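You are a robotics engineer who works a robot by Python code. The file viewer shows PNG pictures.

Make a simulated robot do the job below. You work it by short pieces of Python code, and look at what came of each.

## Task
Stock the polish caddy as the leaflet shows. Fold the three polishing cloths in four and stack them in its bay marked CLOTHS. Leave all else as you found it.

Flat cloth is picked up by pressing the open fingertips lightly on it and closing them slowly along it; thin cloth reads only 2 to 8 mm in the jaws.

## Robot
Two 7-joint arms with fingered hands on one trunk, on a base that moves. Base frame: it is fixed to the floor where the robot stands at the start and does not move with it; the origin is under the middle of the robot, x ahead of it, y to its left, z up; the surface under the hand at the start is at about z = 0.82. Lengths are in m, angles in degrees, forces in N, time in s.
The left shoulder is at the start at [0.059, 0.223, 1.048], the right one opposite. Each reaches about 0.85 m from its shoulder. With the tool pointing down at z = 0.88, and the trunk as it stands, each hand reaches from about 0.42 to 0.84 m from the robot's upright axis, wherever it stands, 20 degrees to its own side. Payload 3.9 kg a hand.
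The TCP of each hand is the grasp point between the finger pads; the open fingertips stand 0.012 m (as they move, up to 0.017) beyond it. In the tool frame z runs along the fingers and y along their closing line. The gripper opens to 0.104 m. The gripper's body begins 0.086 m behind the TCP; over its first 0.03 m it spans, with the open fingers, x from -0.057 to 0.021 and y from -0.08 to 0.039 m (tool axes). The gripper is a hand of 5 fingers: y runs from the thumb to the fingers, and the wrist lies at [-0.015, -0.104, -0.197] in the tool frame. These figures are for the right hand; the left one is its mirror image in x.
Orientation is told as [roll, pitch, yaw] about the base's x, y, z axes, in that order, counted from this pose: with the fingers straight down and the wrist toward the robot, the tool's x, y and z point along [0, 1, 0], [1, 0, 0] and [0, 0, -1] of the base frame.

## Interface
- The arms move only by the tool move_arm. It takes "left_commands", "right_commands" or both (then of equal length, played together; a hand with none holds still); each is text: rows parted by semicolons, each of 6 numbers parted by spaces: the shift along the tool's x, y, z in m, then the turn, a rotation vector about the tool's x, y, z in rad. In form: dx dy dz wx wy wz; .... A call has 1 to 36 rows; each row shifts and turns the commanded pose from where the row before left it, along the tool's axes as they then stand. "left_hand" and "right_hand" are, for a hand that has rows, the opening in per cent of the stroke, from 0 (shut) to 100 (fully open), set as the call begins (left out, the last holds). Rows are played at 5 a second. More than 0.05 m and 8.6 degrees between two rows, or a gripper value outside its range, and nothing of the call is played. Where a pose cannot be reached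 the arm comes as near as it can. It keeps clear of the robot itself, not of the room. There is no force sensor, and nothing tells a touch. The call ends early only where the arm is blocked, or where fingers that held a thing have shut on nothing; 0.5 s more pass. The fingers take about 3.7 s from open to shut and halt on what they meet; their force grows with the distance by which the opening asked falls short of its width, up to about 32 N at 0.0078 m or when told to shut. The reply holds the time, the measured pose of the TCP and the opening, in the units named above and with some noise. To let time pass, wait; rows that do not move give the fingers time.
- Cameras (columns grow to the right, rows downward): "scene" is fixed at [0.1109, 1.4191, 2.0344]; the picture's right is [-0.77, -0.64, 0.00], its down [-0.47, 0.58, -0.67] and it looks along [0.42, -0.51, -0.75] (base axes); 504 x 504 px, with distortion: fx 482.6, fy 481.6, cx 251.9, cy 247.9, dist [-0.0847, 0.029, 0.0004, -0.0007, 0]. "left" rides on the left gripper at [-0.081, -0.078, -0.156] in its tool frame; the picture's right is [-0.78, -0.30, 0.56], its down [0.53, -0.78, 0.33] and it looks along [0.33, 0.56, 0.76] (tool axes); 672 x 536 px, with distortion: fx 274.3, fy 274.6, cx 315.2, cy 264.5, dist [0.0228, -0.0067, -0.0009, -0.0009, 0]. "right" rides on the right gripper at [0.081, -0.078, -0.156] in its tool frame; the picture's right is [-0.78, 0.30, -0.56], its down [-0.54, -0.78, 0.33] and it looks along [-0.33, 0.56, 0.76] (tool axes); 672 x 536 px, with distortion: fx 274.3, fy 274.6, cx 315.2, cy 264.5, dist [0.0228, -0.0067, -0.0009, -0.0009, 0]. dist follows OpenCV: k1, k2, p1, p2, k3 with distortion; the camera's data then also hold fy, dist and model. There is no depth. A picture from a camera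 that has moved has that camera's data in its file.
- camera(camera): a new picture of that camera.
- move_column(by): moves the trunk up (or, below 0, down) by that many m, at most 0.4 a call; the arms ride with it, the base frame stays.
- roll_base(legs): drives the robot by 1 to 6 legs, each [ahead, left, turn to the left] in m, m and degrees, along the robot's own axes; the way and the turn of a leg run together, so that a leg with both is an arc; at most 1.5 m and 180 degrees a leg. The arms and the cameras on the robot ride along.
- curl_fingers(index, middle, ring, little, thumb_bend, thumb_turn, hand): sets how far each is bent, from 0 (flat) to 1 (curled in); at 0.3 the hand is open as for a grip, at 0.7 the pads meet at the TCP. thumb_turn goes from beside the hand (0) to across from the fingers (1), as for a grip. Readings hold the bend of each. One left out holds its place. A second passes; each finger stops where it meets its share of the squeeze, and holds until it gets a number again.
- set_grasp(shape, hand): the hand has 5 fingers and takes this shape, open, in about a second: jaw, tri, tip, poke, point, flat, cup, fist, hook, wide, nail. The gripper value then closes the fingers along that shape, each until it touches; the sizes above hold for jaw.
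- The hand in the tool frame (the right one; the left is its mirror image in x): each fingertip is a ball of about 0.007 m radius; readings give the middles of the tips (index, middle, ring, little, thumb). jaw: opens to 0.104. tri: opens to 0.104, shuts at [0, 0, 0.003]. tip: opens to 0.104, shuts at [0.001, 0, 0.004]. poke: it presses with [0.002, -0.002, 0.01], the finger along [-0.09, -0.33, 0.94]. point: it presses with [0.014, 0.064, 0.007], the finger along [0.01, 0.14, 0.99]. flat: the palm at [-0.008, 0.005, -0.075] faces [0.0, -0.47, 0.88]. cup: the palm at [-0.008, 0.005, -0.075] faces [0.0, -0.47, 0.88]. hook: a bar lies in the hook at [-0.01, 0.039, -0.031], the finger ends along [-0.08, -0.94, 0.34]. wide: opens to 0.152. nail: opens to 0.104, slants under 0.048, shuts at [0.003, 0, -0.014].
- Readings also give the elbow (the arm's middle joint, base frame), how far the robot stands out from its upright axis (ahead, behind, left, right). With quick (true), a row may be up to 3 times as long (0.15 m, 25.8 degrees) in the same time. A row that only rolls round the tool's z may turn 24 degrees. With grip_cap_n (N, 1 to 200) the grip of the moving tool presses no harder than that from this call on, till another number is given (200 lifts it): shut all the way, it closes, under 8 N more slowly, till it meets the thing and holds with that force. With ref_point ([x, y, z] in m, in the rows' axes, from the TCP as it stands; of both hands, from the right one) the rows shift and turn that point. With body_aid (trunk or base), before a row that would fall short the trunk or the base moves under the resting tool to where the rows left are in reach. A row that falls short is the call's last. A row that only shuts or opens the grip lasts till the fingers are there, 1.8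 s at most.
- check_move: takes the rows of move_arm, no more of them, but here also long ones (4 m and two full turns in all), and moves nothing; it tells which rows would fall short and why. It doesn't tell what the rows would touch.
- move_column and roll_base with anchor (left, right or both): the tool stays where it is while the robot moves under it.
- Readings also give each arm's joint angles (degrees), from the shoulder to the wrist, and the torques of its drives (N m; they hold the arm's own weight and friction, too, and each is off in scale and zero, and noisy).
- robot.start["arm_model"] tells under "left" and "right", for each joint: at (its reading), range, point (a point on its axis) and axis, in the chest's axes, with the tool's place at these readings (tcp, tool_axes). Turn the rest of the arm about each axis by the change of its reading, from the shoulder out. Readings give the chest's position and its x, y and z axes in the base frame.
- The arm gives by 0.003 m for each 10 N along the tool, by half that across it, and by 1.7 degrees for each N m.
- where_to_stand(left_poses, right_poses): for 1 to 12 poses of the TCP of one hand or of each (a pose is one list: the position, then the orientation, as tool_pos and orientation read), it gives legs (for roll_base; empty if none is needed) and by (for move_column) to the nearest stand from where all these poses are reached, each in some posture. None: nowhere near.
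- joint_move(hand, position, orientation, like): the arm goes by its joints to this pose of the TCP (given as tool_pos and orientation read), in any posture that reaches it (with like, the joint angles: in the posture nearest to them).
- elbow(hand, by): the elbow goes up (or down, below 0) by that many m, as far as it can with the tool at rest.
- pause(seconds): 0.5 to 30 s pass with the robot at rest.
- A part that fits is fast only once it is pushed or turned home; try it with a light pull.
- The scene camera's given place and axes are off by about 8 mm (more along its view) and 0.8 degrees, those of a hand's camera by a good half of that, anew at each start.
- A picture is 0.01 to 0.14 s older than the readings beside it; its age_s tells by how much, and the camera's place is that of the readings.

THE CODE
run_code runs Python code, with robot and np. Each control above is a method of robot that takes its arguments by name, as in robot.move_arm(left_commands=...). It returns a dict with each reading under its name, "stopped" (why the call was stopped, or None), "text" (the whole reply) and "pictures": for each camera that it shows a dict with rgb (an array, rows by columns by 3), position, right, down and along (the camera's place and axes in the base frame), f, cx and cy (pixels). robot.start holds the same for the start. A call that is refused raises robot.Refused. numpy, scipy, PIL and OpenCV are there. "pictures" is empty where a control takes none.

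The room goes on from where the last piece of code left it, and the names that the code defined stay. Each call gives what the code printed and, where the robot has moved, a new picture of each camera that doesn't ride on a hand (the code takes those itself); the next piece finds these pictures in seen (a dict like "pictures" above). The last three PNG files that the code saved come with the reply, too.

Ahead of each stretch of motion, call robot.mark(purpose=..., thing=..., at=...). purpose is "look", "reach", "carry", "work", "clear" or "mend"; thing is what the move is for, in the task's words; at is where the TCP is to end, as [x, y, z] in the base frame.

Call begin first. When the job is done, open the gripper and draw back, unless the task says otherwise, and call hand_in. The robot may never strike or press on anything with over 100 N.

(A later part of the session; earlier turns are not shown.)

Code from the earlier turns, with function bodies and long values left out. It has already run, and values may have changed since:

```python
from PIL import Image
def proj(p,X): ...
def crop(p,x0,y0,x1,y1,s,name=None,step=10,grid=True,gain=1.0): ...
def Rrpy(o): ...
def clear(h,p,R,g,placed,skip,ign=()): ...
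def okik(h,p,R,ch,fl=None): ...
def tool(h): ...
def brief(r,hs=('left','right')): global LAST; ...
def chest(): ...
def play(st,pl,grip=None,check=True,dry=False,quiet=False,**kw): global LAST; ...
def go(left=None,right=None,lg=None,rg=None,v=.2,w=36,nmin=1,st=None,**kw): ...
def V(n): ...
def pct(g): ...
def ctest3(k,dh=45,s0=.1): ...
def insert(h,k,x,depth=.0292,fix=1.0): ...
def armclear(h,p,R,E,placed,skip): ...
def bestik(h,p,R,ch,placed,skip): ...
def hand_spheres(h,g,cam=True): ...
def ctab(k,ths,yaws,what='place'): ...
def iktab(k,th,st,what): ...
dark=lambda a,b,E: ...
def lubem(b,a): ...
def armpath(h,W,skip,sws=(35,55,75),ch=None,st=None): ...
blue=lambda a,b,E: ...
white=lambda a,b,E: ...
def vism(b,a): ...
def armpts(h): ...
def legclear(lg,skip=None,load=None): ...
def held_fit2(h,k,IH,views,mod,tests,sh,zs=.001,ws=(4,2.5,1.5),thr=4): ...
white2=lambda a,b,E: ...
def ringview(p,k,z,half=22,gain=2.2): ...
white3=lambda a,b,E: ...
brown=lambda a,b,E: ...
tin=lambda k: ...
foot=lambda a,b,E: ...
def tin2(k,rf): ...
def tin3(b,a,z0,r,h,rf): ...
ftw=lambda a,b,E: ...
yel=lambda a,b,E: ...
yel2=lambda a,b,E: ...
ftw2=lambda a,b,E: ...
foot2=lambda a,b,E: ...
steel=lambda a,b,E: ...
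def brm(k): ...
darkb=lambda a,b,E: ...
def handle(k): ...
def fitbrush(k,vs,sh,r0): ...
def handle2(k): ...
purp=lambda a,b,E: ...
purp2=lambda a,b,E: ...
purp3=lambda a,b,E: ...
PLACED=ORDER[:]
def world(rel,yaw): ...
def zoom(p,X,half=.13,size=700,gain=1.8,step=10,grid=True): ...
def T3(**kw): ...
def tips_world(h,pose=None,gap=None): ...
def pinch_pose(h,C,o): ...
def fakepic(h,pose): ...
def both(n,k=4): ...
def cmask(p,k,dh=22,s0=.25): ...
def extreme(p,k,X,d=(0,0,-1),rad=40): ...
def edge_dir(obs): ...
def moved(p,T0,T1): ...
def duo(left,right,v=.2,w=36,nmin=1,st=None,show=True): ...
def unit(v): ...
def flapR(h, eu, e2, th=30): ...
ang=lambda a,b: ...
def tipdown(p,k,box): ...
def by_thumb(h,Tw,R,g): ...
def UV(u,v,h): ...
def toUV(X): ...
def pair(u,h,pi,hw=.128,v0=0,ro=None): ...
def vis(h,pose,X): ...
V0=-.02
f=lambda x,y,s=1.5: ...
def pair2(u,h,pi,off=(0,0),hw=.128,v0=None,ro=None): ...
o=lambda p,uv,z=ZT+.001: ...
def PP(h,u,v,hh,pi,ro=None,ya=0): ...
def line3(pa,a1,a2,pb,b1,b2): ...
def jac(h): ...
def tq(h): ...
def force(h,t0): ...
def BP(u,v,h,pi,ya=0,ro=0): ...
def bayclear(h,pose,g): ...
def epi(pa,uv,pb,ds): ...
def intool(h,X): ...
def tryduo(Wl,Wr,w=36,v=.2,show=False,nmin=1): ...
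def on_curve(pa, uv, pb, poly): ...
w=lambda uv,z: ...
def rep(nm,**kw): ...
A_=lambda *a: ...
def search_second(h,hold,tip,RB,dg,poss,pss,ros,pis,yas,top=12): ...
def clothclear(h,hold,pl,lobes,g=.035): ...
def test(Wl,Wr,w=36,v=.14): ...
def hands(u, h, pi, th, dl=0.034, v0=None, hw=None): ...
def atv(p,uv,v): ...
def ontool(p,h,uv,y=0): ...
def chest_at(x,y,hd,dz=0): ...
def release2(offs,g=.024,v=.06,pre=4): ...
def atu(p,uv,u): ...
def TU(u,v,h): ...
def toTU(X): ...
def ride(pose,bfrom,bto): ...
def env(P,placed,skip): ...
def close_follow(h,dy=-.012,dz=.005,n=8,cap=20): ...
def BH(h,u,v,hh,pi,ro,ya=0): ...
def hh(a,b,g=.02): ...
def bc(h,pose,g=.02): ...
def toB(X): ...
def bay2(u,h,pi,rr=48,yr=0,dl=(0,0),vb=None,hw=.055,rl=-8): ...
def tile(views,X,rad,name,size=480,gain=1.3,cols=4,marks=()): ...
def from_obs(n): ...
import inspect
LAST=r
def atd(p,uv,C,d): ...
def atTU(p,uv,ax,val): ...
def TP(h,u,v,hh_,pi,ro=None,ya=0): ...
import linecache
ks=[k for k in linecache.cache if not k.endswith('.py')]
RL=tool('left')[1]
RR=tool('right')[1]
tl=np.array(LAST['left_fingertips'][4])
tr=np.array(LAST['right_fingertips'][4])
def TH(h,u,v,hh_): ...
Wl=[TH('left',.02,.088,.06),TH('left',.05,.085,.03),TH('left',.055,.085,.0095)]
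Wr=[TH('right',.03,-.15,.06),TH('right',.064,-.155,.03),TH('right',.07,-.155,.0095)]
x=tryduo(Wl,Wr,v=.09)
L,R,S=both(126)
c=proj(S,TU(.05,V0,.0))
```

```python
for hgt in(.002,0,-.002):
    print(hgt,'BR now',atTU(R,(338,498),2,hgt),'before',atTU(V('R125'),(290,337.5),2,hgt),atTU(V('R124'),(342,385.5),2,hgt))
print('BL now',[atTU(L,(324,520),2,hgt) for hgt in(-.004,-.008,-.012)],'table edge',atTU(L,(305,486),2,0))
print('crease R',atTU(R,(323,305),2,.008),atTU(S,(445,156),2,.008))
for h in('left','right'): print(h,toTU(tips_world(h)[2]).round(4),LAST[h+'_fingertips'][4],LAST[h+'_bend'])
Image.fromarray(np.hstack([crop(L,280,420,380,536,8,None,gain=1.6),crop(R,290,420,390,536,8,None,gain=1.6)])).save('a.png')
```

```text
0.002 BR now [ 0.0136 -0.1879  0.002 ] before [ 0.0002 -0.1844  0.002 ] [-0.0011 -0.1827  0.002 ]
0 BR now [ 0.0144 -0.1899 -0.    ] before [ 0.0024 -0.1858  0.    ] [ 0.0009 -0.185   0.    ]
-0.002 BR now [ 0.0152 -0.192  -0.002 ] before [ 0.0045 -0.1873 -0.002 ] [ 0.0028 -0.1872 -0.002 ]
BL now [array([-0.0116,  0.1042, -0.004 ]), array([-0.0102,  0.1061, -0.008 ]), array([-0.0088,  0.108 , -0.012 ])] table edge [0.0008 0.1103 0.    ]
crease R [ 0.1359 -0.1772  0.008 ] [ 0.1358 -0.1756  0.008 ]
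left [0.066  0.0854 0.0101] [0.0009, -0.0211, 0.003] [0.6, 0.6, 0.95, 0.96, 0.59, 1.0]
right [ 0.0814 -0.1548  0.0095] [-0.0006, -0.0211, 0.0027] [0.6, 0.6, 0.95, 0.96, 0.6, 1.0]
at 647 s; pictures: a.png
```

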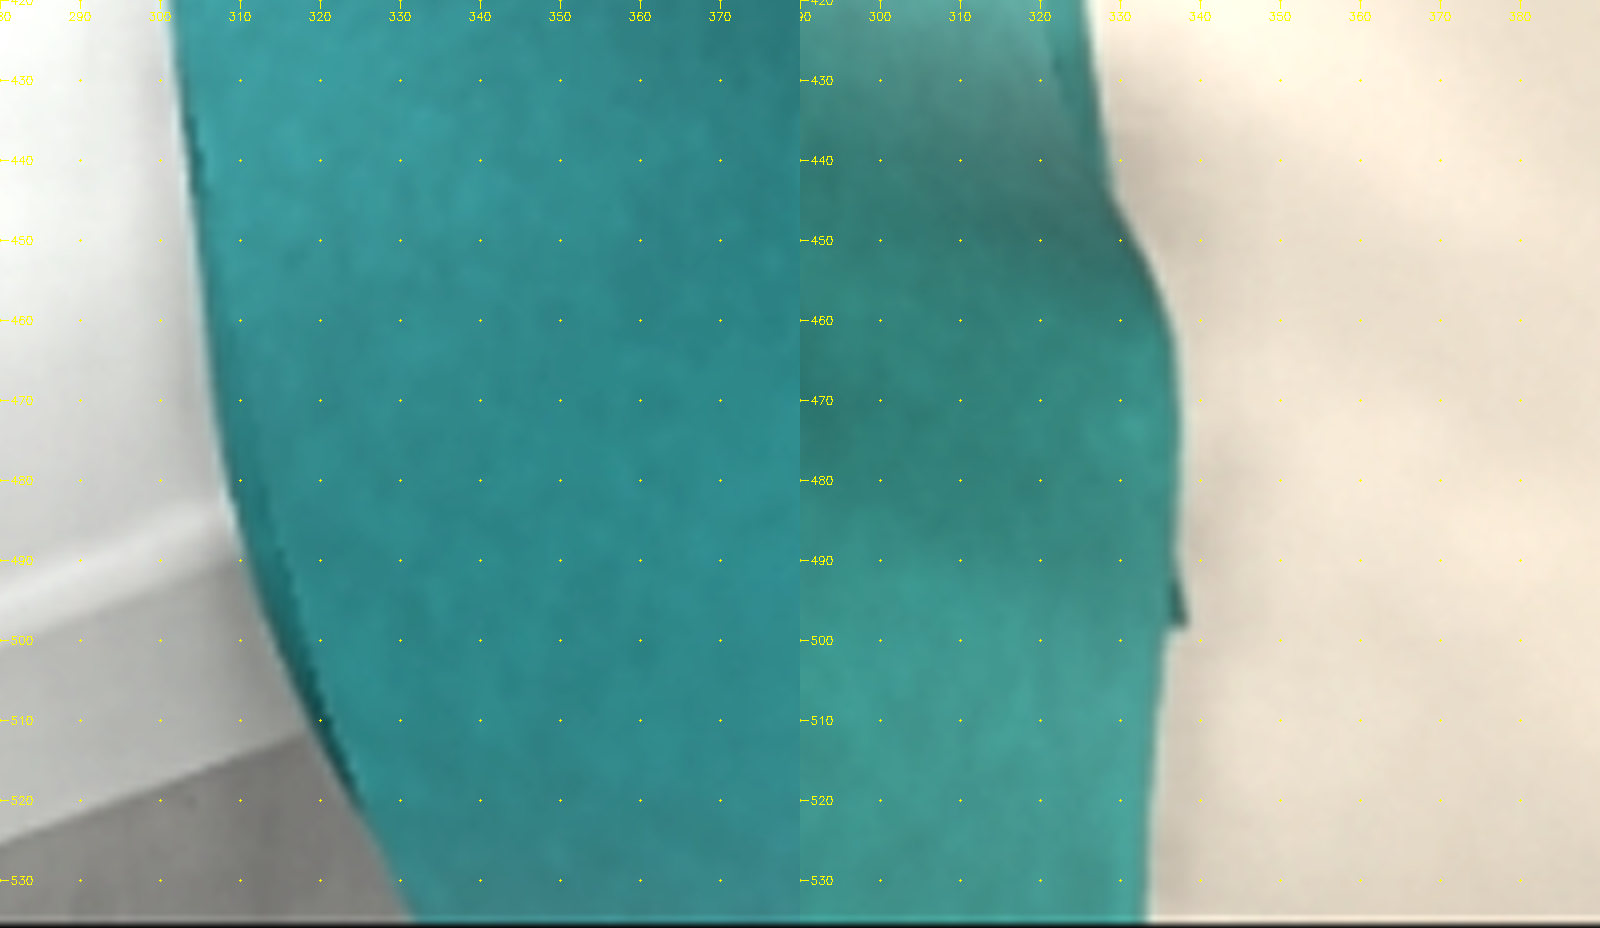

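```python
ch=chest()
for ro in(0,-15,-30):
  for pi in(-35,-45,-55,-65):
    print(ro,pi,{ya:round(min(okik('left',by_thumb('left',TU(*t),Rrpy([ro,pi,ya]),.035),Rrpy([ro,pi,ya]),ch,0) for t in[(-.05,.11,-.04),(-.02,.094,-.04),(-.02,.094,.015),(.04,.094,.06)])) for ya in(-5,-20,-35,-50,-65)})
```

```text
0 -35 {-5: 28, -20: 27, -35: 29, -50: 30, -65: 30}
0 -45 {-5: 30, -20: 29, -35: 30, -50: 21, -65: 11}
0 -55 {-5: 30, -20: 30, -35: 30, -50: 6, -65: 8}
0 -65 {-5: 17, -20: 30, -35: 27, -50: 0, -65: 11}
-15 -35 {-5: 27, -20: 30, -35: 30, -50: 30, -65: 30}
-15 -45 {-5: 29, -20: 30, -35: 13, -50: 10, -65: 13}
-15 -55 {-5: 30, -20: 30, -35: 2, -50: 14, -65: 0}
-15 -65 {-5: 30, -20: 22, -35: 1, -50: 15, -65: -3}
-30 -35 {-5: 30, -20: 30, -35: 21, -50: 22, -65: 30}
-30 -45 {-5: 30, -20: 2, -35: 18, -50: 6, -65: 14}
-30 -55 {-5: 22, -20: 0, -35: 19, -50: -2, -65: 5}
-30 -65 {-5: 17, -20: -7, -35: 17, -50: 1, -65: -3}
at 647 s; pictures: none, as the robot has not moved
```

```python
RM=Rrpy([0,-60,-20]);gM=.052
def TM(u,v,h_,R_=None): R_=RM if R_ is None else R_;return by_thumb('left',TU(u,v,h_),R_,gM),R_
Wl=[TH('left',.055,.087,.03),(TU(-.02,.098,.055),Rrpy([-7,-40,-11])),(TU(-.055,.1,.025),Rrpy([-2,-54,-17])),TM(-.055,.103,-.039)]
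Wr=[TH('right',.072,-.155,.03),(TU(.0,-.15,.07),Rrpy([-2,-32,0])),(TU(-.085,-.145,.075),Rrpy([0,-38,6]))]
x=tryduo(Wl,Wr,v=.12,show=True)
print([round(clear('left',*q,gM,PLACED,None)[0]*1000) for q in x[1]['left']],[round(clear('left',*TM(*t),gM,PLACED,None)[0]*1000) for t in[(-.014,.094,-.04),(-.017,.094,-.025),(-.028,.094,-.002)]])
print(vis('right',Wr[-1],TU(-.025,.103,-.0275)),vis('left',Wl[-1],TU(-.025,.103,-.0275)))
print([toTU(tips_world('left',q,gM)[2]).round(3).tolist() for q in x[1]['left']])
```

```text
dist [240, 242, 245, 247, 248, 249, 250, 251, 254, 259, 262]
clear 47 rows 11
{'left': [30, 30, 30, 29, 25, 22, 21, 24, 30, 30, 30], 'right': [30, 30, 30, 30, 25, 21, 17, 13, 10, 8, 7]}
ok rows 11 dist 0.24 0.262
[5, 18, 21, 23, 29, 43, 54, 54, 41, 26, 18] [6, 9, 20]
([0, 191], 'out') ([326, 335], 'hand')
[[0.052, 0.086, 0.013], [0.042, 0.088, 0.025], [0.022, 0.091, 0.029], [0.001, 0.095, 0.031], [-0.019, 0.098, 0.032], [-0.04, 0.101, 0.032], [-0.057, 0.103, 0.023], [-0.07, 0.104, 0.006], [-0.069, 0.104, -0.015], [-0.06, 0.104, -0.032], [-0.055, 0.104, -0.039]]
at 647 s; pictures: scene
```

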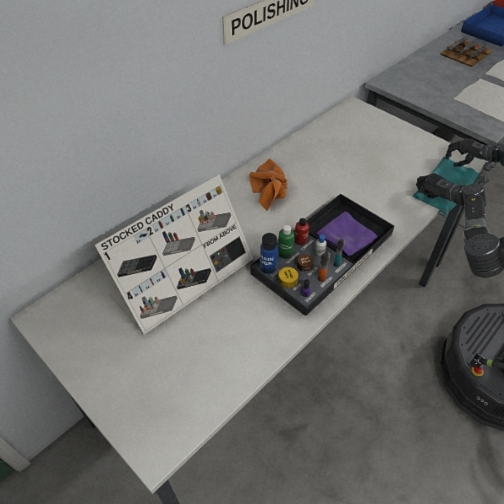

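```python
best=[]
for u in(-.09,-.07,-.05):
  for v in(-.15,-.12,-.09):
    for o_ in([0,-27,-5],[0,-30,5],[8,-27,0],[0,-35,-5]):
        P=(TU(u,v,.075),Rrpy(o_));vv=vis('right',P,TU(-.025,.103,-.0275));m=okik('right',*P,ch,0)
        if vv[0][0]>30 and m>14: best.append((u,v,o_,vv[0],round(m),hh(TM(-.055,.103,-.039),P,.05),hh(TM(.03,.094,.06),P,.05)))
for b_ in best: print(b_)
```

```text
at 647 s; pictures: none, as the robot has not moved
```

```python
best=[]
for u in(-.09,-.05,0):
  for v in(-.15,-.11,-.07):
   for h_ in(.09,.13,.17):
    for o_ in([0,-27,-5],[0,-15,-5],[-12,-20,-5],[0,-20,10]):
        P=(TU(u,v,h_),Rrpy(o_));vv=vis('right',P,TU(-.025,.103,-.0275));m=okik('right',*P,ch,0)
        if vv[0][0]>45 and vv[1]=='ok' and m>14: best.append((u,v,h_,o_,vv[0],round(m),hh(TM(-.055,.103,-.039),P,.05),hh(TM(.03,.094,.06),P,.05)))
for b_ in best[:40]: print(b_)
```

```text
(-0.05, -0.07, 0.09, [0, -15, -5], [47, 244], 17, 144, 80)
at 647 s; pictures: none, as the robot has not moved
```

```python
Wl=[TH('left',.06,.087,.032),(TU(-.02,.098,.058),Rrpy([-7,-40,-11])),(TU(-.055,.1,.025),Rrpy([-2,-54,-17])),TM(-.05,.102,-.039)]
Wr=[TH('right',.076,-.153,.032),(TU(.015,-.125,.075),Rrpy([-2,-20,-5])),(TU(-.045,-.085,.10),Rrpy([0,-12,-5]))]
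print(vis('right',Wr[-1],TU(-.025,.103,-.0275)),vis('right',Wr[-1],TU(-.018,.103,0)))
x=tryduo(Wl,Wr,v=.11,show=True)
robot.mark(purpose='mend',thing='teal polishing cloth: take its top corner again to even the fold',at=[float(v) for v in Wl[-1][0]])
play(*x,{'left':pct(gM)})
L,R,S=both(127)
Image.fromarray(np.hstack([crop(L,250,230,450,430,4.5,None,step=20,gain=1.4),crop(R,0,150,200,350,4.5,None,step=20,gain=1.4)])).save('a.png')
c=proj(S,TU(.05,V0,.0));crop(S,c[0]-60,c[1]-60,c[0]+60,c[1]+60,8,'b.png',gain=1.4)
```

```text
([27, 238], 'ok') ([34, 212], 'ok')
dist [240, 240, 240, 238, 235, 232, 228, 223, 219, 215, 214, 213]
clear 47 rows 12
{'left': [30, 30, 30, 30, 27, 23, 21, 22, 26, 30, 30, 30], 'right': [30, 30, 30, 30, 30, 28, 25, 23, 21, 19, 18, 17]}
ok rows 12 dist 0.213 0.24
t 650.1 stopped: None base [-0.1363, -0.0215, -5.1] chest [-0.1521, -0.0211, 1.1783]
  left [0.3252 0.0341 0.8135] [  0.4 -59.9 -20.6] gap 0.0512 q [34.1, 41.7, -90.3, 103.7, -75.2, -65.3, 119.8] el [0.06, 0.388, 0.959]
  right [ 0.3007 -0.1477  0.9215] [ -0.1 -12.2  -5.2] gap 0.0279 q [75.3, 37.0, -90.1, 127.5, 23.9, -90.8, 90.4] el [0.113, -0.45, 1.098]
  NOTE ["left joints allow a turn about the tool's z of: [120.0, -170.0]", "right joints allow a turn about the tool's z of: [80.0, -250.0]"]
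at 650 s; pictures: scene, a.png, b.png
```

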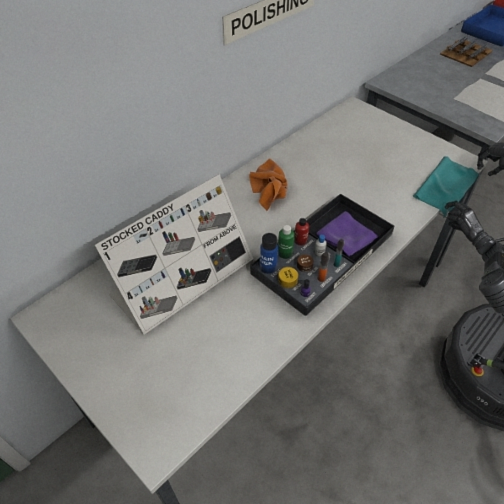

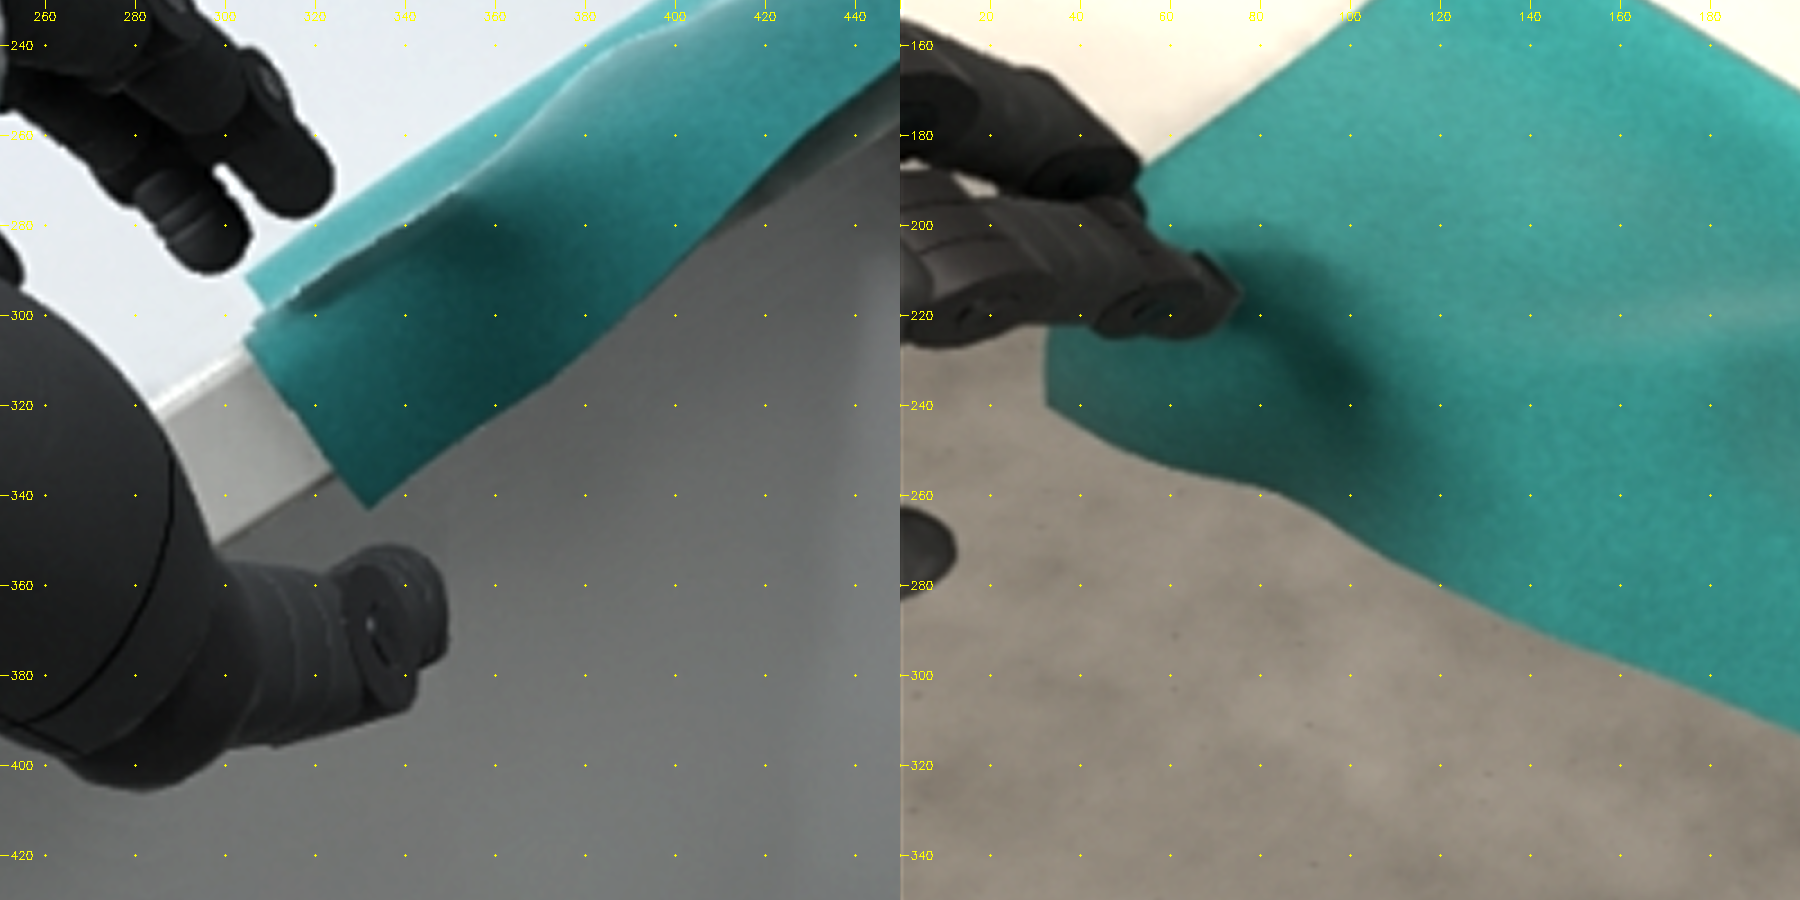

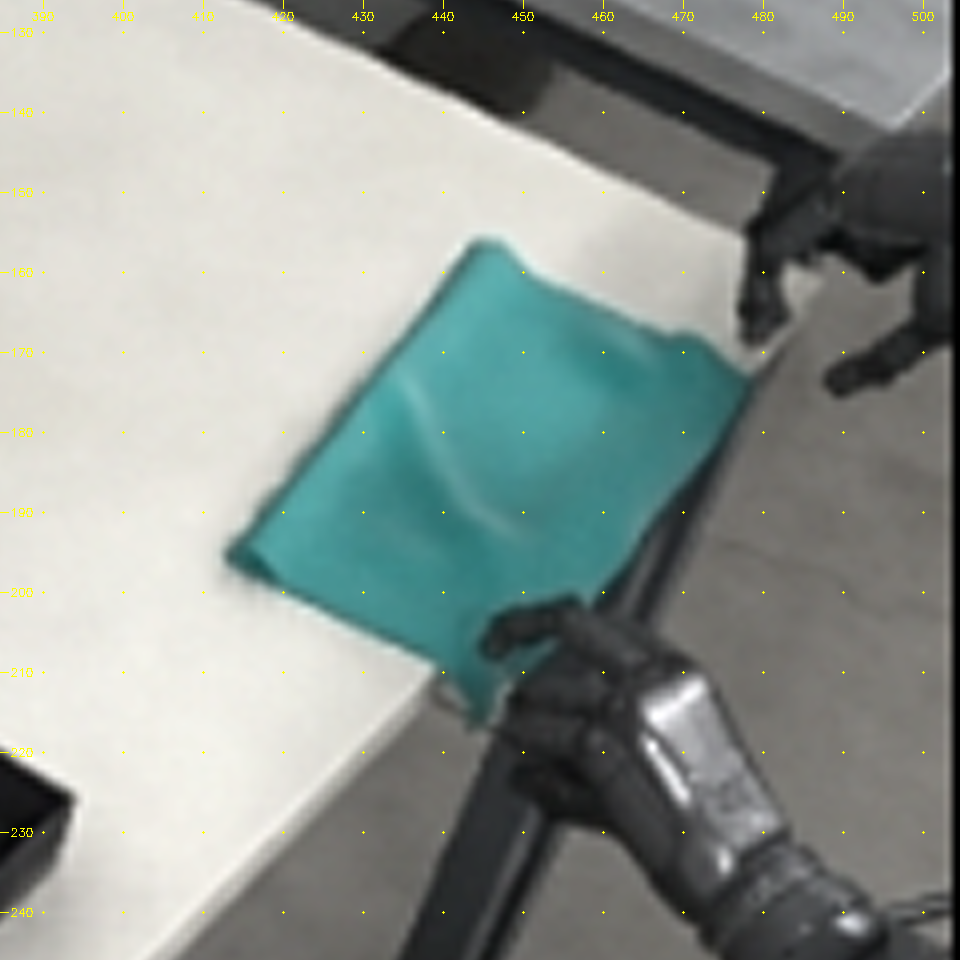

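```python
X=rep('TL',L127=(332,343),R127=(32.5,240));print(toTU(X))
X=rep('TL',L127=(332,343),R127=(32.5,240),S127=(444,217));print(toTU(X))
Rp=[(32.5,240),(45,248),(60,253.5),(80,258),(95,265),(110,275),(140,289),(200,313)]
for uv in[(350,329),(372,315),(395,293),(420,265)]:
    X,e=on_curve(L,uv,R,Rp);print(uv,toTU(X).round(4),round(e,1))
print('BL',[atTU(L,(315,321.5),1,v) for v in(.104,.107)])
print('table edge top',atTU(L,(295,314),0,0),'bottom',atTU(L,(310,343.5),0,0))
print('thumb',toTU(tips_world('left')[2]).round(4),proj(R,tips_world('left')[2]),proj(L,tips_world('left')[2]))
```

```text
TL [0.3412 0.036  0.7882] err 0.6 rel [-0.013  0.103 -0.034] d 0.109
[-0.0217  0.1016 -0.0341]
TL [0.3394 0.0346 0.7907] err 3.5 rel [-0.015  0.102 -0.032] d 0.107
[-0.0234  0.1    -0.0316]
(350, 329) [-0.023   0.0847 -0.0324] 0.2
(372, 315) [-0.0177  0.0663 -0.0332] 0.1
(395, 293) [-0.0221  0.0444 -0.0281] 0.3
(420, 265) [-0.0249  0.02   -0.0207] 0.3
BL [array([-0.0182,  0.104 , -0.0152]), array([-0.0022,  0.107 , -0.0163])]
table edge top [ 0.      0.118  -0.0028] bottom [ 0.      0.1203 -0.029 ]
thumb [-0.0518  0.1019 -0.0396] [ -4.1887 270.326 ] [333.2129 363.2746]
at 650 s; pictures: none, as the robot has not moved
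```

```python
gM=.057
W=[TM(*t) for t in[(-.035,.096,-.045),(-.013,.09,-.044),(-.016,.09,-.031),(-.026,.09,-.017),(-.030,.09,-.003),(-.029,.09,.008),(-.024,.09,.013)]]
pl=go(left=W,v=.04,dry=True)
print([toTU(tips_world('left',q,gM)[2]).round(3).tolist() for q in pl['left']]);print([round(clear('left',*q,gM,PLACED,None)[0]*1000) for q in pl['left']])
robot.mark(purpose='mend',thing='teal polishing cloth: take its top corner again to even the fold',at=[float(v) for v in W[-1][0]])
go(left=W,lg=pct(gM),v=.04)
L,R,S=both(128)
Image.fromarray(np.hstack([crop(L,250,250,450,450,4.5,None,step=20,gain=1.4),crop(R,0,110,200,310,4.5,None,step=20,gain=1.4)])).save('a.png')
c=proj(S,TU(.05,V0,.0));crop(S,c[0]-60,c[1]-60,c[0]+60,c[1]+60,8,'b.png',gain=1.4)
```

```text
in reach, rows 15
[[-0.05, 0.101, -0.042], [-0.044, 0.099, -0.044], [-0.037, 0.096, -0.045], [-0.029, 0.094, -0.045], [-0.022, 0.092, -0.045], [-0.014, 0.09, -0.044], [-0.015, 0.09, -0.037], [-0.017, 0.09, -0.029], [-0.022, 0.09, -0.023], [-0.026, 0.09, -0.017], [-0.029, 0.09, -0.01], [-0.03, 0.09, -0.002], [-0.03, 0.09, 0.006], [-0.027, 0.09, 0.011], [-0.024, 0.09, 0.013]]
[14, 10, 8, 8, 8, 5, 6, 9, 13, 18, 21, 22, 22, 21, 19]
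t 653.3 stopped: None base [-0.1363, -0.0216, -5.1] chest [-0.1521, -0.0213, 1.1785]
  left [0.353  0.0203 0.8672] [ -0.1 -60.3 -19.6] gap 0.0556 q [38.6, 41.8, -86.4, 109.4, -66.6, -62.6, 112.1] el [0.077, 0.387, 0.972]
  NOTE ["left joints allow a turn about the tool's z of: [120.0, -160.0]"]
at 653 s; pictures: scene, a.png, b.png
```

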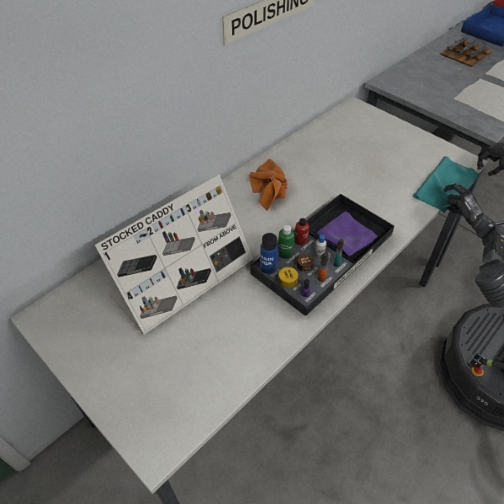

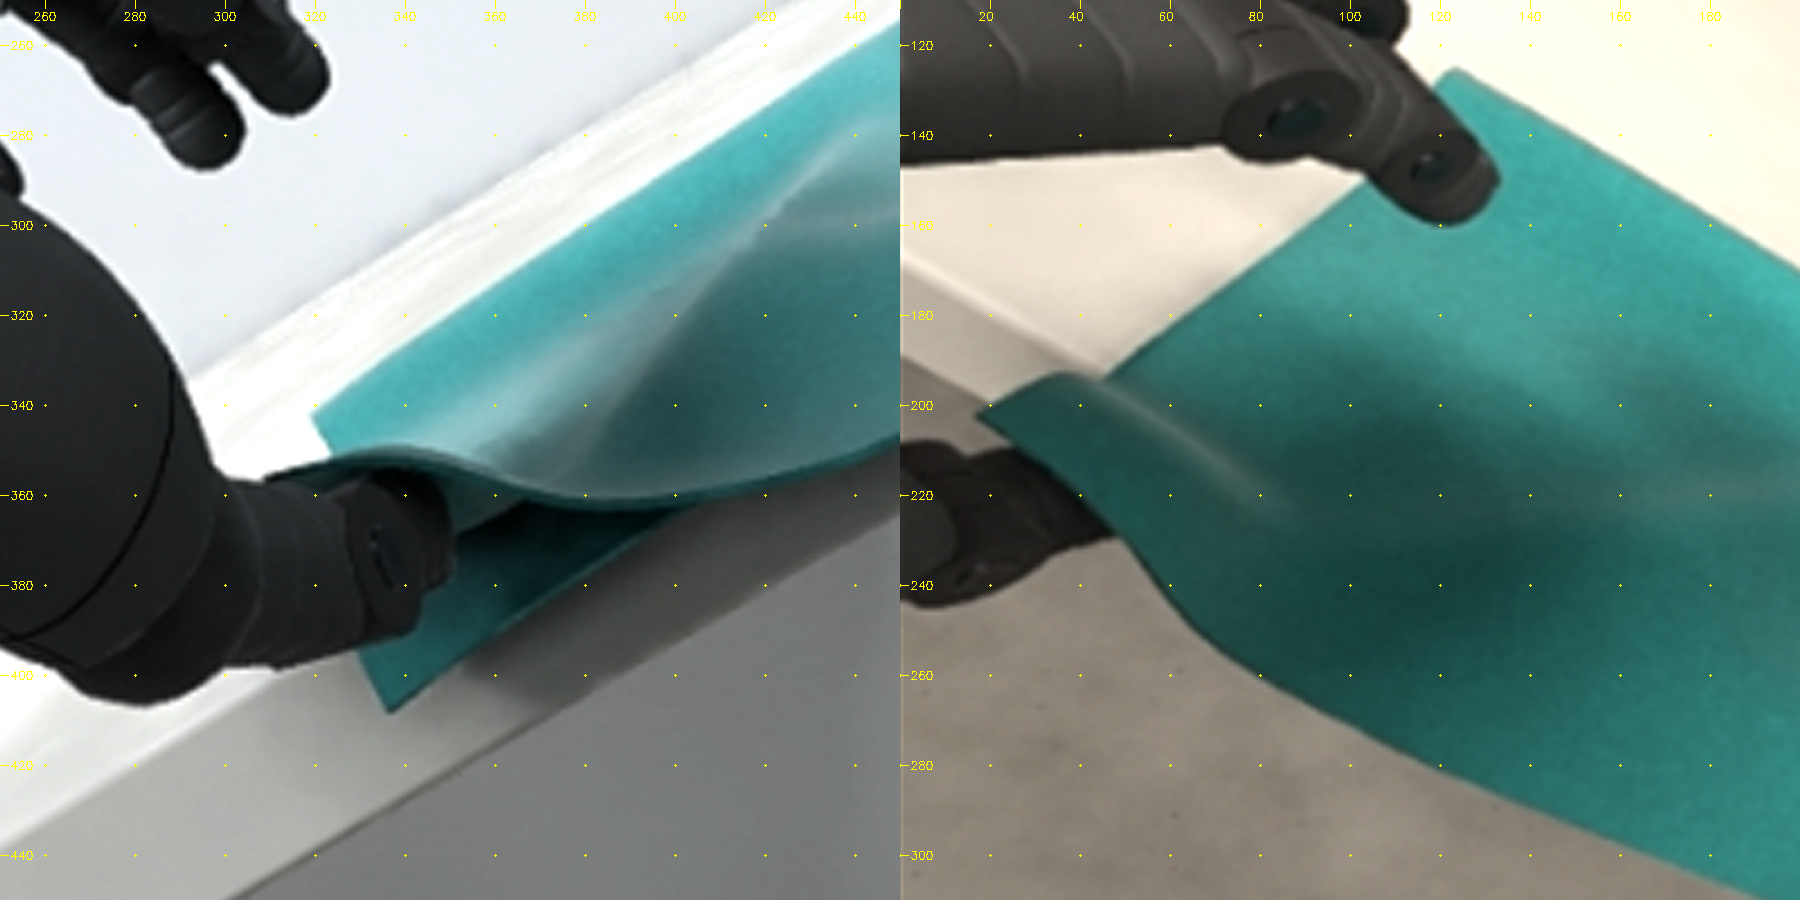

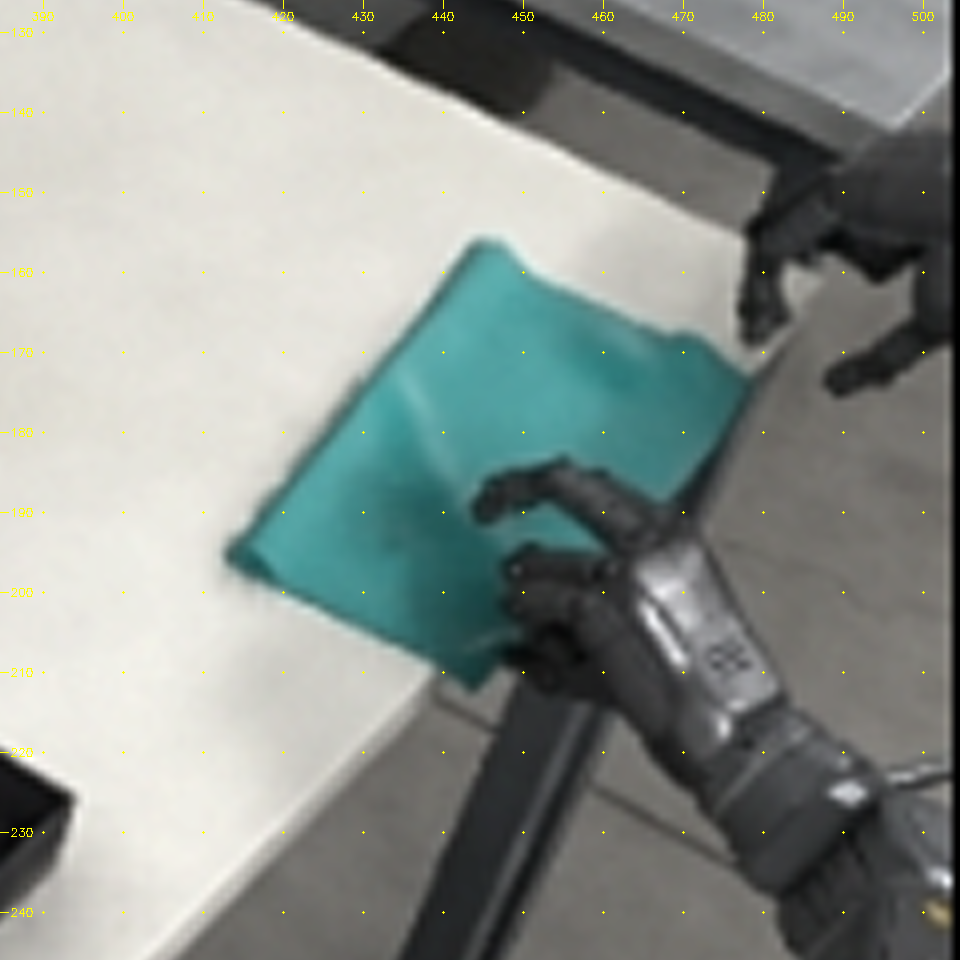

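```python
X=rep('TL',L128=(309,356),R128=(17,202));print(toTU(X),intool('left',X))
X=rep('BL',L128=(336.5,408.5),S128=(443.5,212.2));print(toTU(X),[atTU(L,(336.5,408.5),2,z) for z in(0,-.003,-.006)])
Rp=[(17,202),(30,211),(42,222),(52,232),(63,247),(75,258),(100,271),(140,289)]
for uv in[(325,352.5),(338,350),(352,352),(370,359),(390,361.5)]:
    X,e=on_curve(L,uv,R,Rp);print(uv,toTU(X).round(4),intool('left',X),round(e,1))
print('thumb',toTU(tips_world('left')[2]).round(4),LAST['left_fingertips'])
```

```text
TL [0.329  0.0335 0.8493] err 0.9 rel [-0.025  0.101  0.027] d 0.107
[-0.0337  0.0981  0.0271] [ 0.0044 -0.0289 -0.0147]
BL [0.3463 0.0372 0.8127] err 4.1 rel [-0.008  0.104 -0.01 ] d 0.105
[-0.0168  0.1032 -0.0096] [array([-0.0484,  0.0954,  0.    ]), array([-0.0402,  0.0978, -0.003 ]), array([-0.032 ,  0.1002, -0.006 ])]
(325, 352.5) [-0.0344  0.0885  0.024 ] [-0.0051 -0.0307 -0.0116] 0.1
(338, 350) [-0.0359  0.0811  0.0217] [-0.0126 -0.0325 -0.0101] 0.2
(352, 352) [-0.0369  0.0749  0.0171] [-0.0189 -0.0362 -0.0073] 0.1
(370, 359) [-0.0377  0.0684  0.0092] [-0.0253 -0.0427 -0.0025] 0.2
(390, 361.5) [-0.0374  0.06    0.0026] [-0.0333 -0.0472  0.0028] 0.1
thumb [-0.0229  0.0904  0.0124] [[-0.0084, 0.0356, 0.0044], [0.0092, 0.0357, 0.0042], [0.0251, -0.0077, -0.055], [0.0364, -0.0091, -0.062], [-0.0003, -0.0355, 0.0034]]
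at 653 s; pictures: none, as the robot has not moved
```

```python
def close_follow2(h,d,n=10,cap=20):
    p0,R0=tool(h);d=R0@np.array(d);pl={h:[(p0+d*(i+1)/n,R0) for i in range(n)]}
    return play({h:(p0,R0)},pl,{h:0},grip_cap_n=cap)
robot.mark(purpose='mend',thing='teal polishing cloth: pinch its top corner',at=[float(v) for v in tool('left')[0]+tool('left')[1]@[-.004,-.024,.001]])
close_follow2('left',(-.004,-.024,.001));brief(robot.pause(seconds=.5),('left',));print(LAST['left_fingertips'])
L,R,S=both(129)
Image.fromarray(np.hstack([crop(L,250,250,450,450,4.5,None,step=20,gain=1.4),crop(R,0,110,200,310,4.5,None,step=20,gain=1.4)])).save('a.png')
print(toTU(tool('left')[0]+tool('left')[1]@[0,0,.0035]))
```

```text
t 655.8 stopped: None base [-0.1363, -0.0216, -5.1] chest [-0.152, -0.0212, 1.1777]
  left [0.3413 0.0198 0.8452] [ -0.1 -60.3 -19.6] gap 0.0 q [37.3, 40.9, -88.7, 107.1, -69.7, -64.6, 114.6] el [0.073, 0.383, 0.964]
  NOTE ["left joints allow a turn about the tool's z of: [120.0, -160.0]"]
t 656.9 stopped: None base [-0.1363, -0.0216, -5.1] chest [-0.152, -0.0213, 1.1777]
  left [0.3414 0.0198 0.8453] [ -0.1 -60.3 -19.6] gap 0.0 q [37.3, 40.9, -88.7, 107.1, -69.7, -64.6, 114.6] el [0.073, 0.383, 0.964]
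[[-0.0105, -0.0012, 0.0031], [0.0086, 0.0037, 0.0047], [0.0241, -0.0085, -0.0629], [0.0359, -0.008, -0.0683], [0.0018, -0.0058, 0.0036]]
[-0.0172  0.0846  0.0213]
at 657 s; pictures: scene, a.png
```

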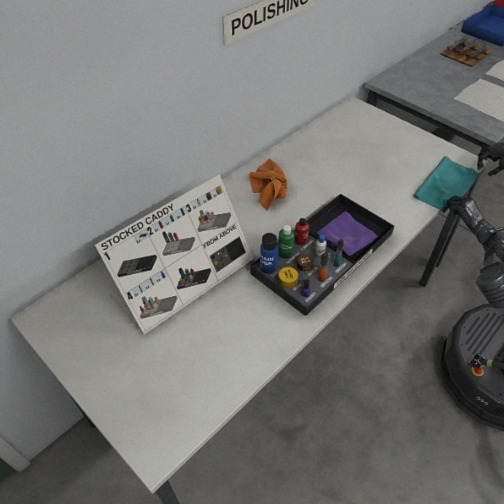

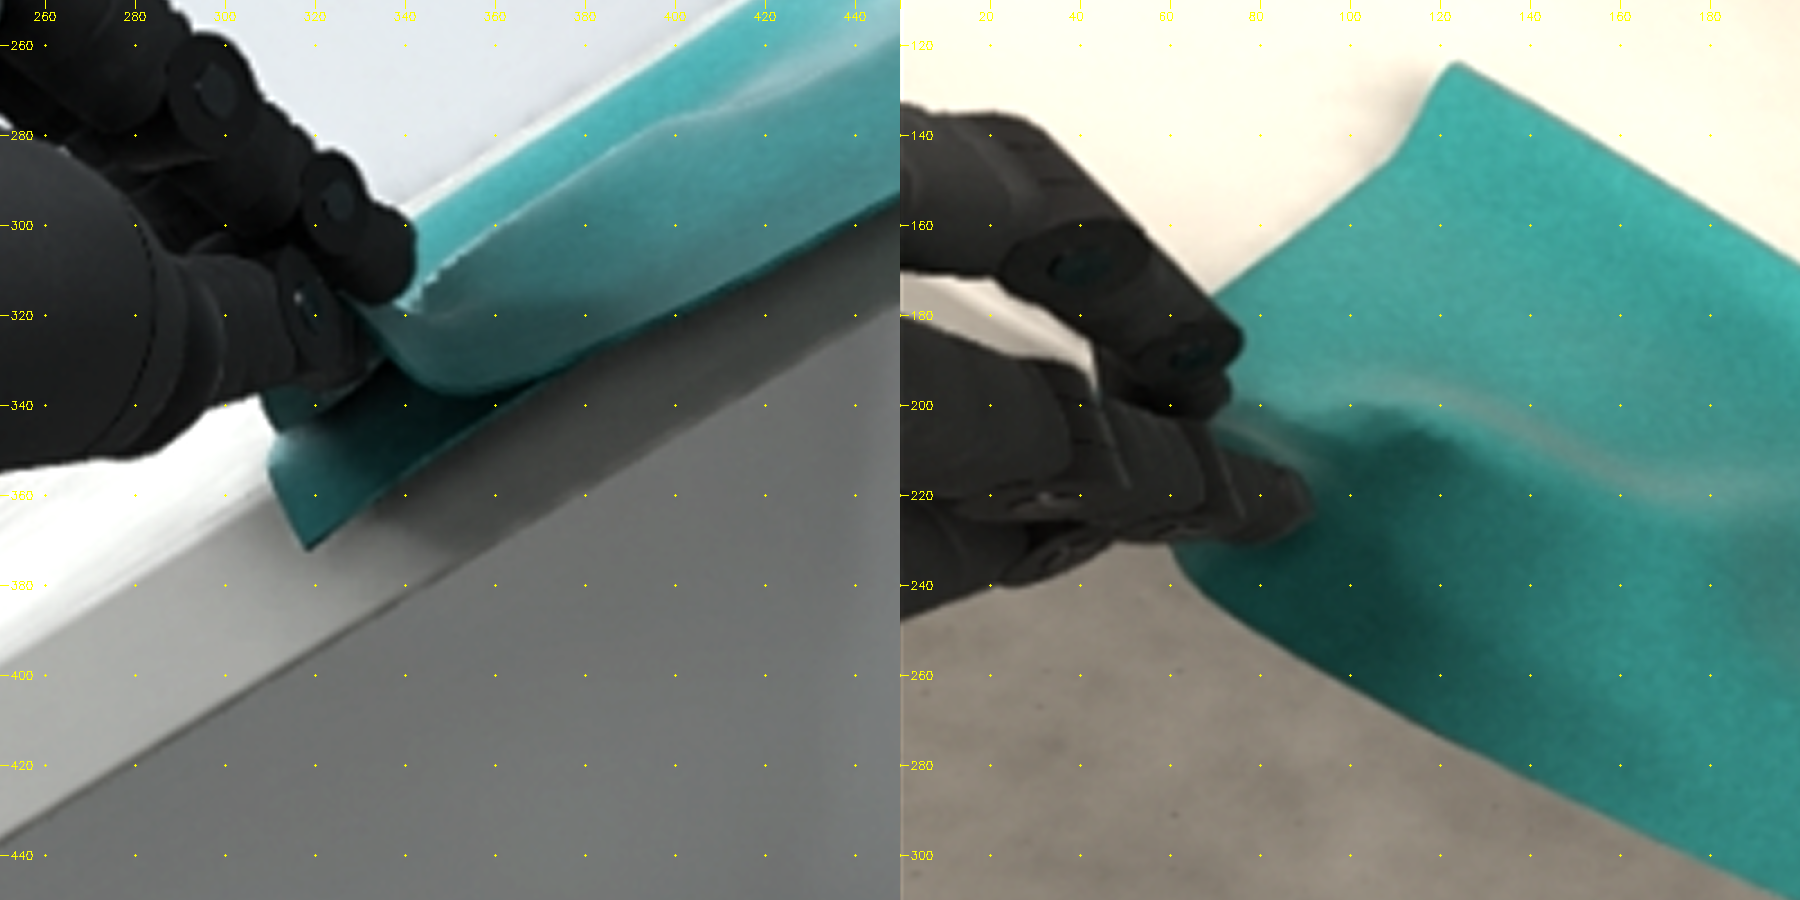

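```python
W=[pinch_pose('left',TU(-.002,.087,.025),[0,-57,-17]),pinch_pose('left',TU(.009,.0895,.02),[0,-54,-15])]
robot.mark(purpose='mend',thing='teal polishing cloth: lay its top corner on the bottom one',at=[float(v) for v in W[-1][0]])
go(left=W,v=.035)
L,R,S=both(130)
Image.fromarray(np.hstack([crop(L,250,250,450,450,4.5,None,step=20,gain=1.4),crop(R,0,110,200,310,4.5,None,step=20,gain=1.4)])).save('a.png')
c=proj(S,TU(.05,V0,.0));crop(S,c[0]-60,c[1]-60,c[0]+60,c[1]+60,8,'b.png',gain=1.4)
print(toTU(tool('left')[0]+tool('left')[1]@[0,0,.0035]))
```

```text
t 658.5 stopped: None base [-0.1363, -0.0215, -5.1] chest [-0.1519, -0.0214, 1.1777]
  left [0.3675 0.0222 0.8447] [  0.4 -54.  -15.5] gap 0.0 q [39.2, 39.1, -85.2, 107.6, -56.8, -64.1, 106.0] el [0.084, 0.374, 0.965]
  NOTE ["left joints allow a turn about the tool's z of: [120.0, -150.0]"]
[0.0084 0.0896 0.0204]
at 659 s; pictures: scene, a.png, b.png
```

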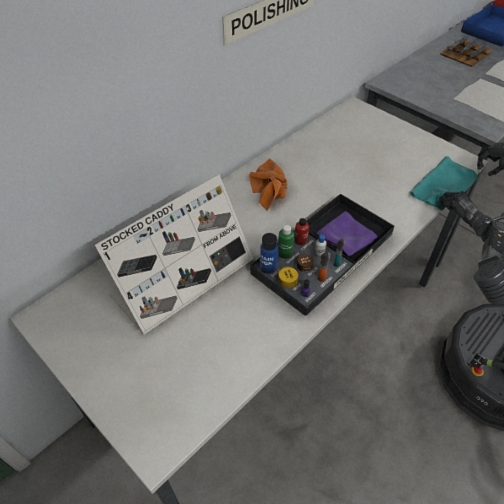

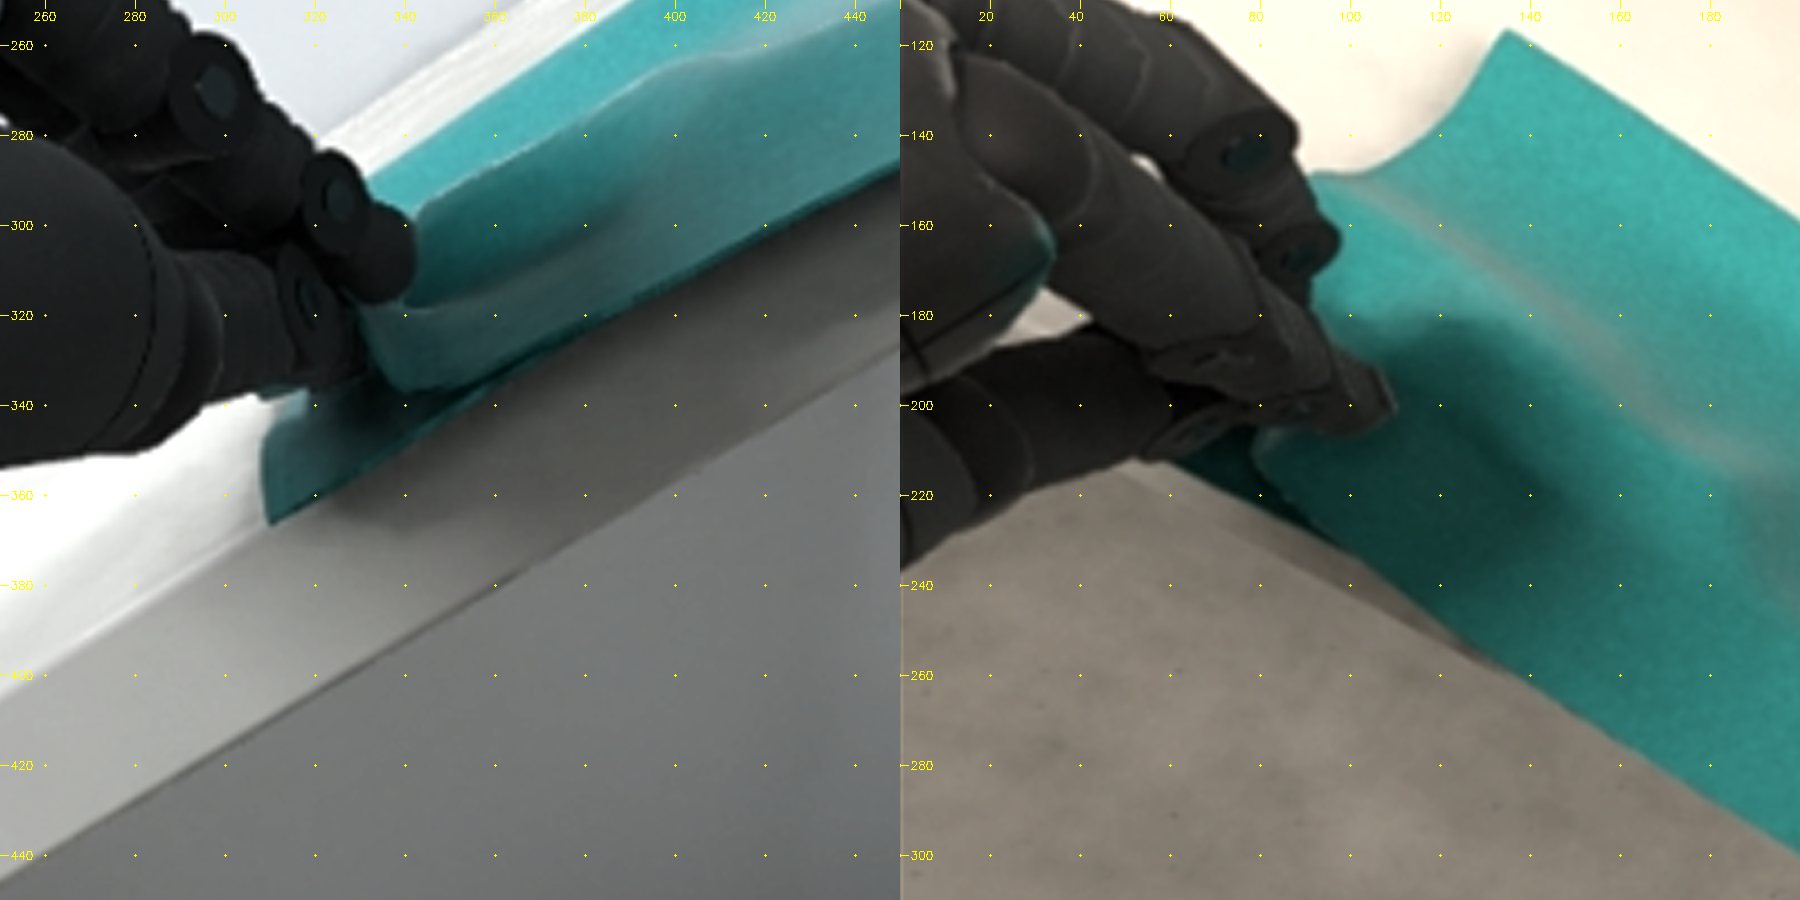

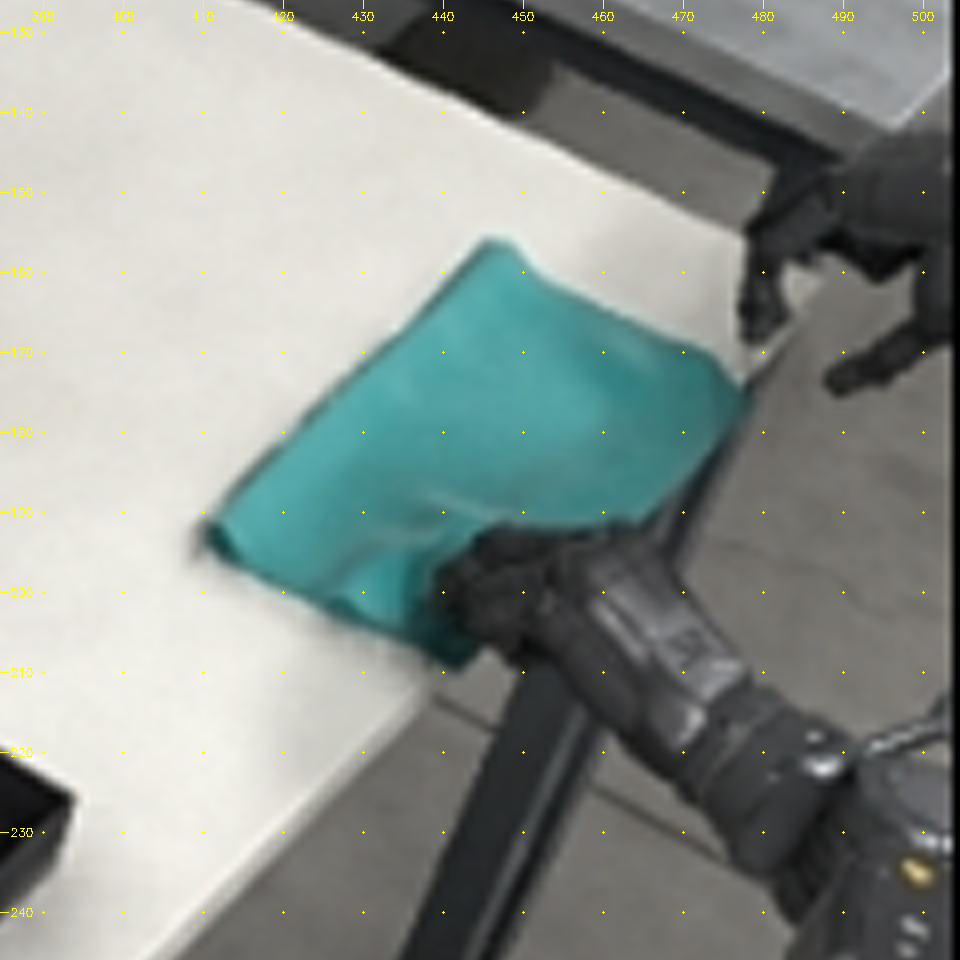

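```python
X=rep('BL',L130=(310,366.5),S130=(442,210));print(toTU(X),[atTU(L,(310,366.5),1,z) for z in(.103,.106)],[atTU(S,(442,210),2,z) for z in(0,-.003)])
print('before',[atTU(V('S128'),(443.5,212.2),2,z) for z in(-.003,-.006)])
X=rep('CL',R130=(135,117),S130=(410.5,191.5));print(toTU(X));X=rep('CL before',R129=(123,124),S129=(413.5,194));print(toTU(X))
print('hem',[atTU(R,uv,2,0) for uv in[(64,213),(88,226)]],'edge',[atTU(R,uv,2,-.002) for uv in[(35,173)]])
Rp=[(79,210),(84,220),(100,233),(140,262),(200,300)]
for uv in[(345,336),(360,334),(390,322),(440,293)]:
    X,e=on_curve(L,uv,R,Rp);print(uv,toTU(X).round(4),intool('left',X),round(e,1))
```

```text
BL [0.3539 0.0397 0.8219] err 2.6 rel [-0.     0.107 -0.   ] d 0.107
[-0.0094  0.1063 -0.0004] [array([-0.0202,  0.103 ,  0.0016]), array([-0.0128,  0.106 , -0.0006])] [array([-0.0085,  0.1046,  0.    ]), array([-0.0076,  0.1012, -0.003 ])]
before [array([-0.0172,  0.1075, -0.003 ]), array([-0.0163,  0.1042, -0.006 ])]
CL [0.4832 0.0406 0.8377] err 0.7 rel [0.129 0.108 0.015] d 0.169
[0.1193 0.1182 0.0155]
CL before [0.4686 0.0432 0.8347] err 1.5 rel [0.114 0.11  0.012] d 0.159
[0.1045 0.1196 0.0124]
hem [array([-0.0079,  0.09  ,  0.    ]), array([-0.0078,  0.0731,  0.    ])] edge [array([ 0.0119,  0.1249, -0.002 ])]
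(345, 336) [-0.0046  0.079   0.0013] [-0.0128 -0.0218  0.0059] 0.1
(360, 334) [-0.0055  0.0703 -0.0024] [-0.0215 -0.0243  0.0086] 0.2
(390, 322) [-0.0077  0.0509 -0.0051] [-0.0411 -0.0258  0.0111] 0.3
(440, 293) [-0.0126  0.0185 -0.0046] [-0.0738 -0.0246  0.0115] 0.3
at 659 s; pictures: none, as the robot has not moved
```

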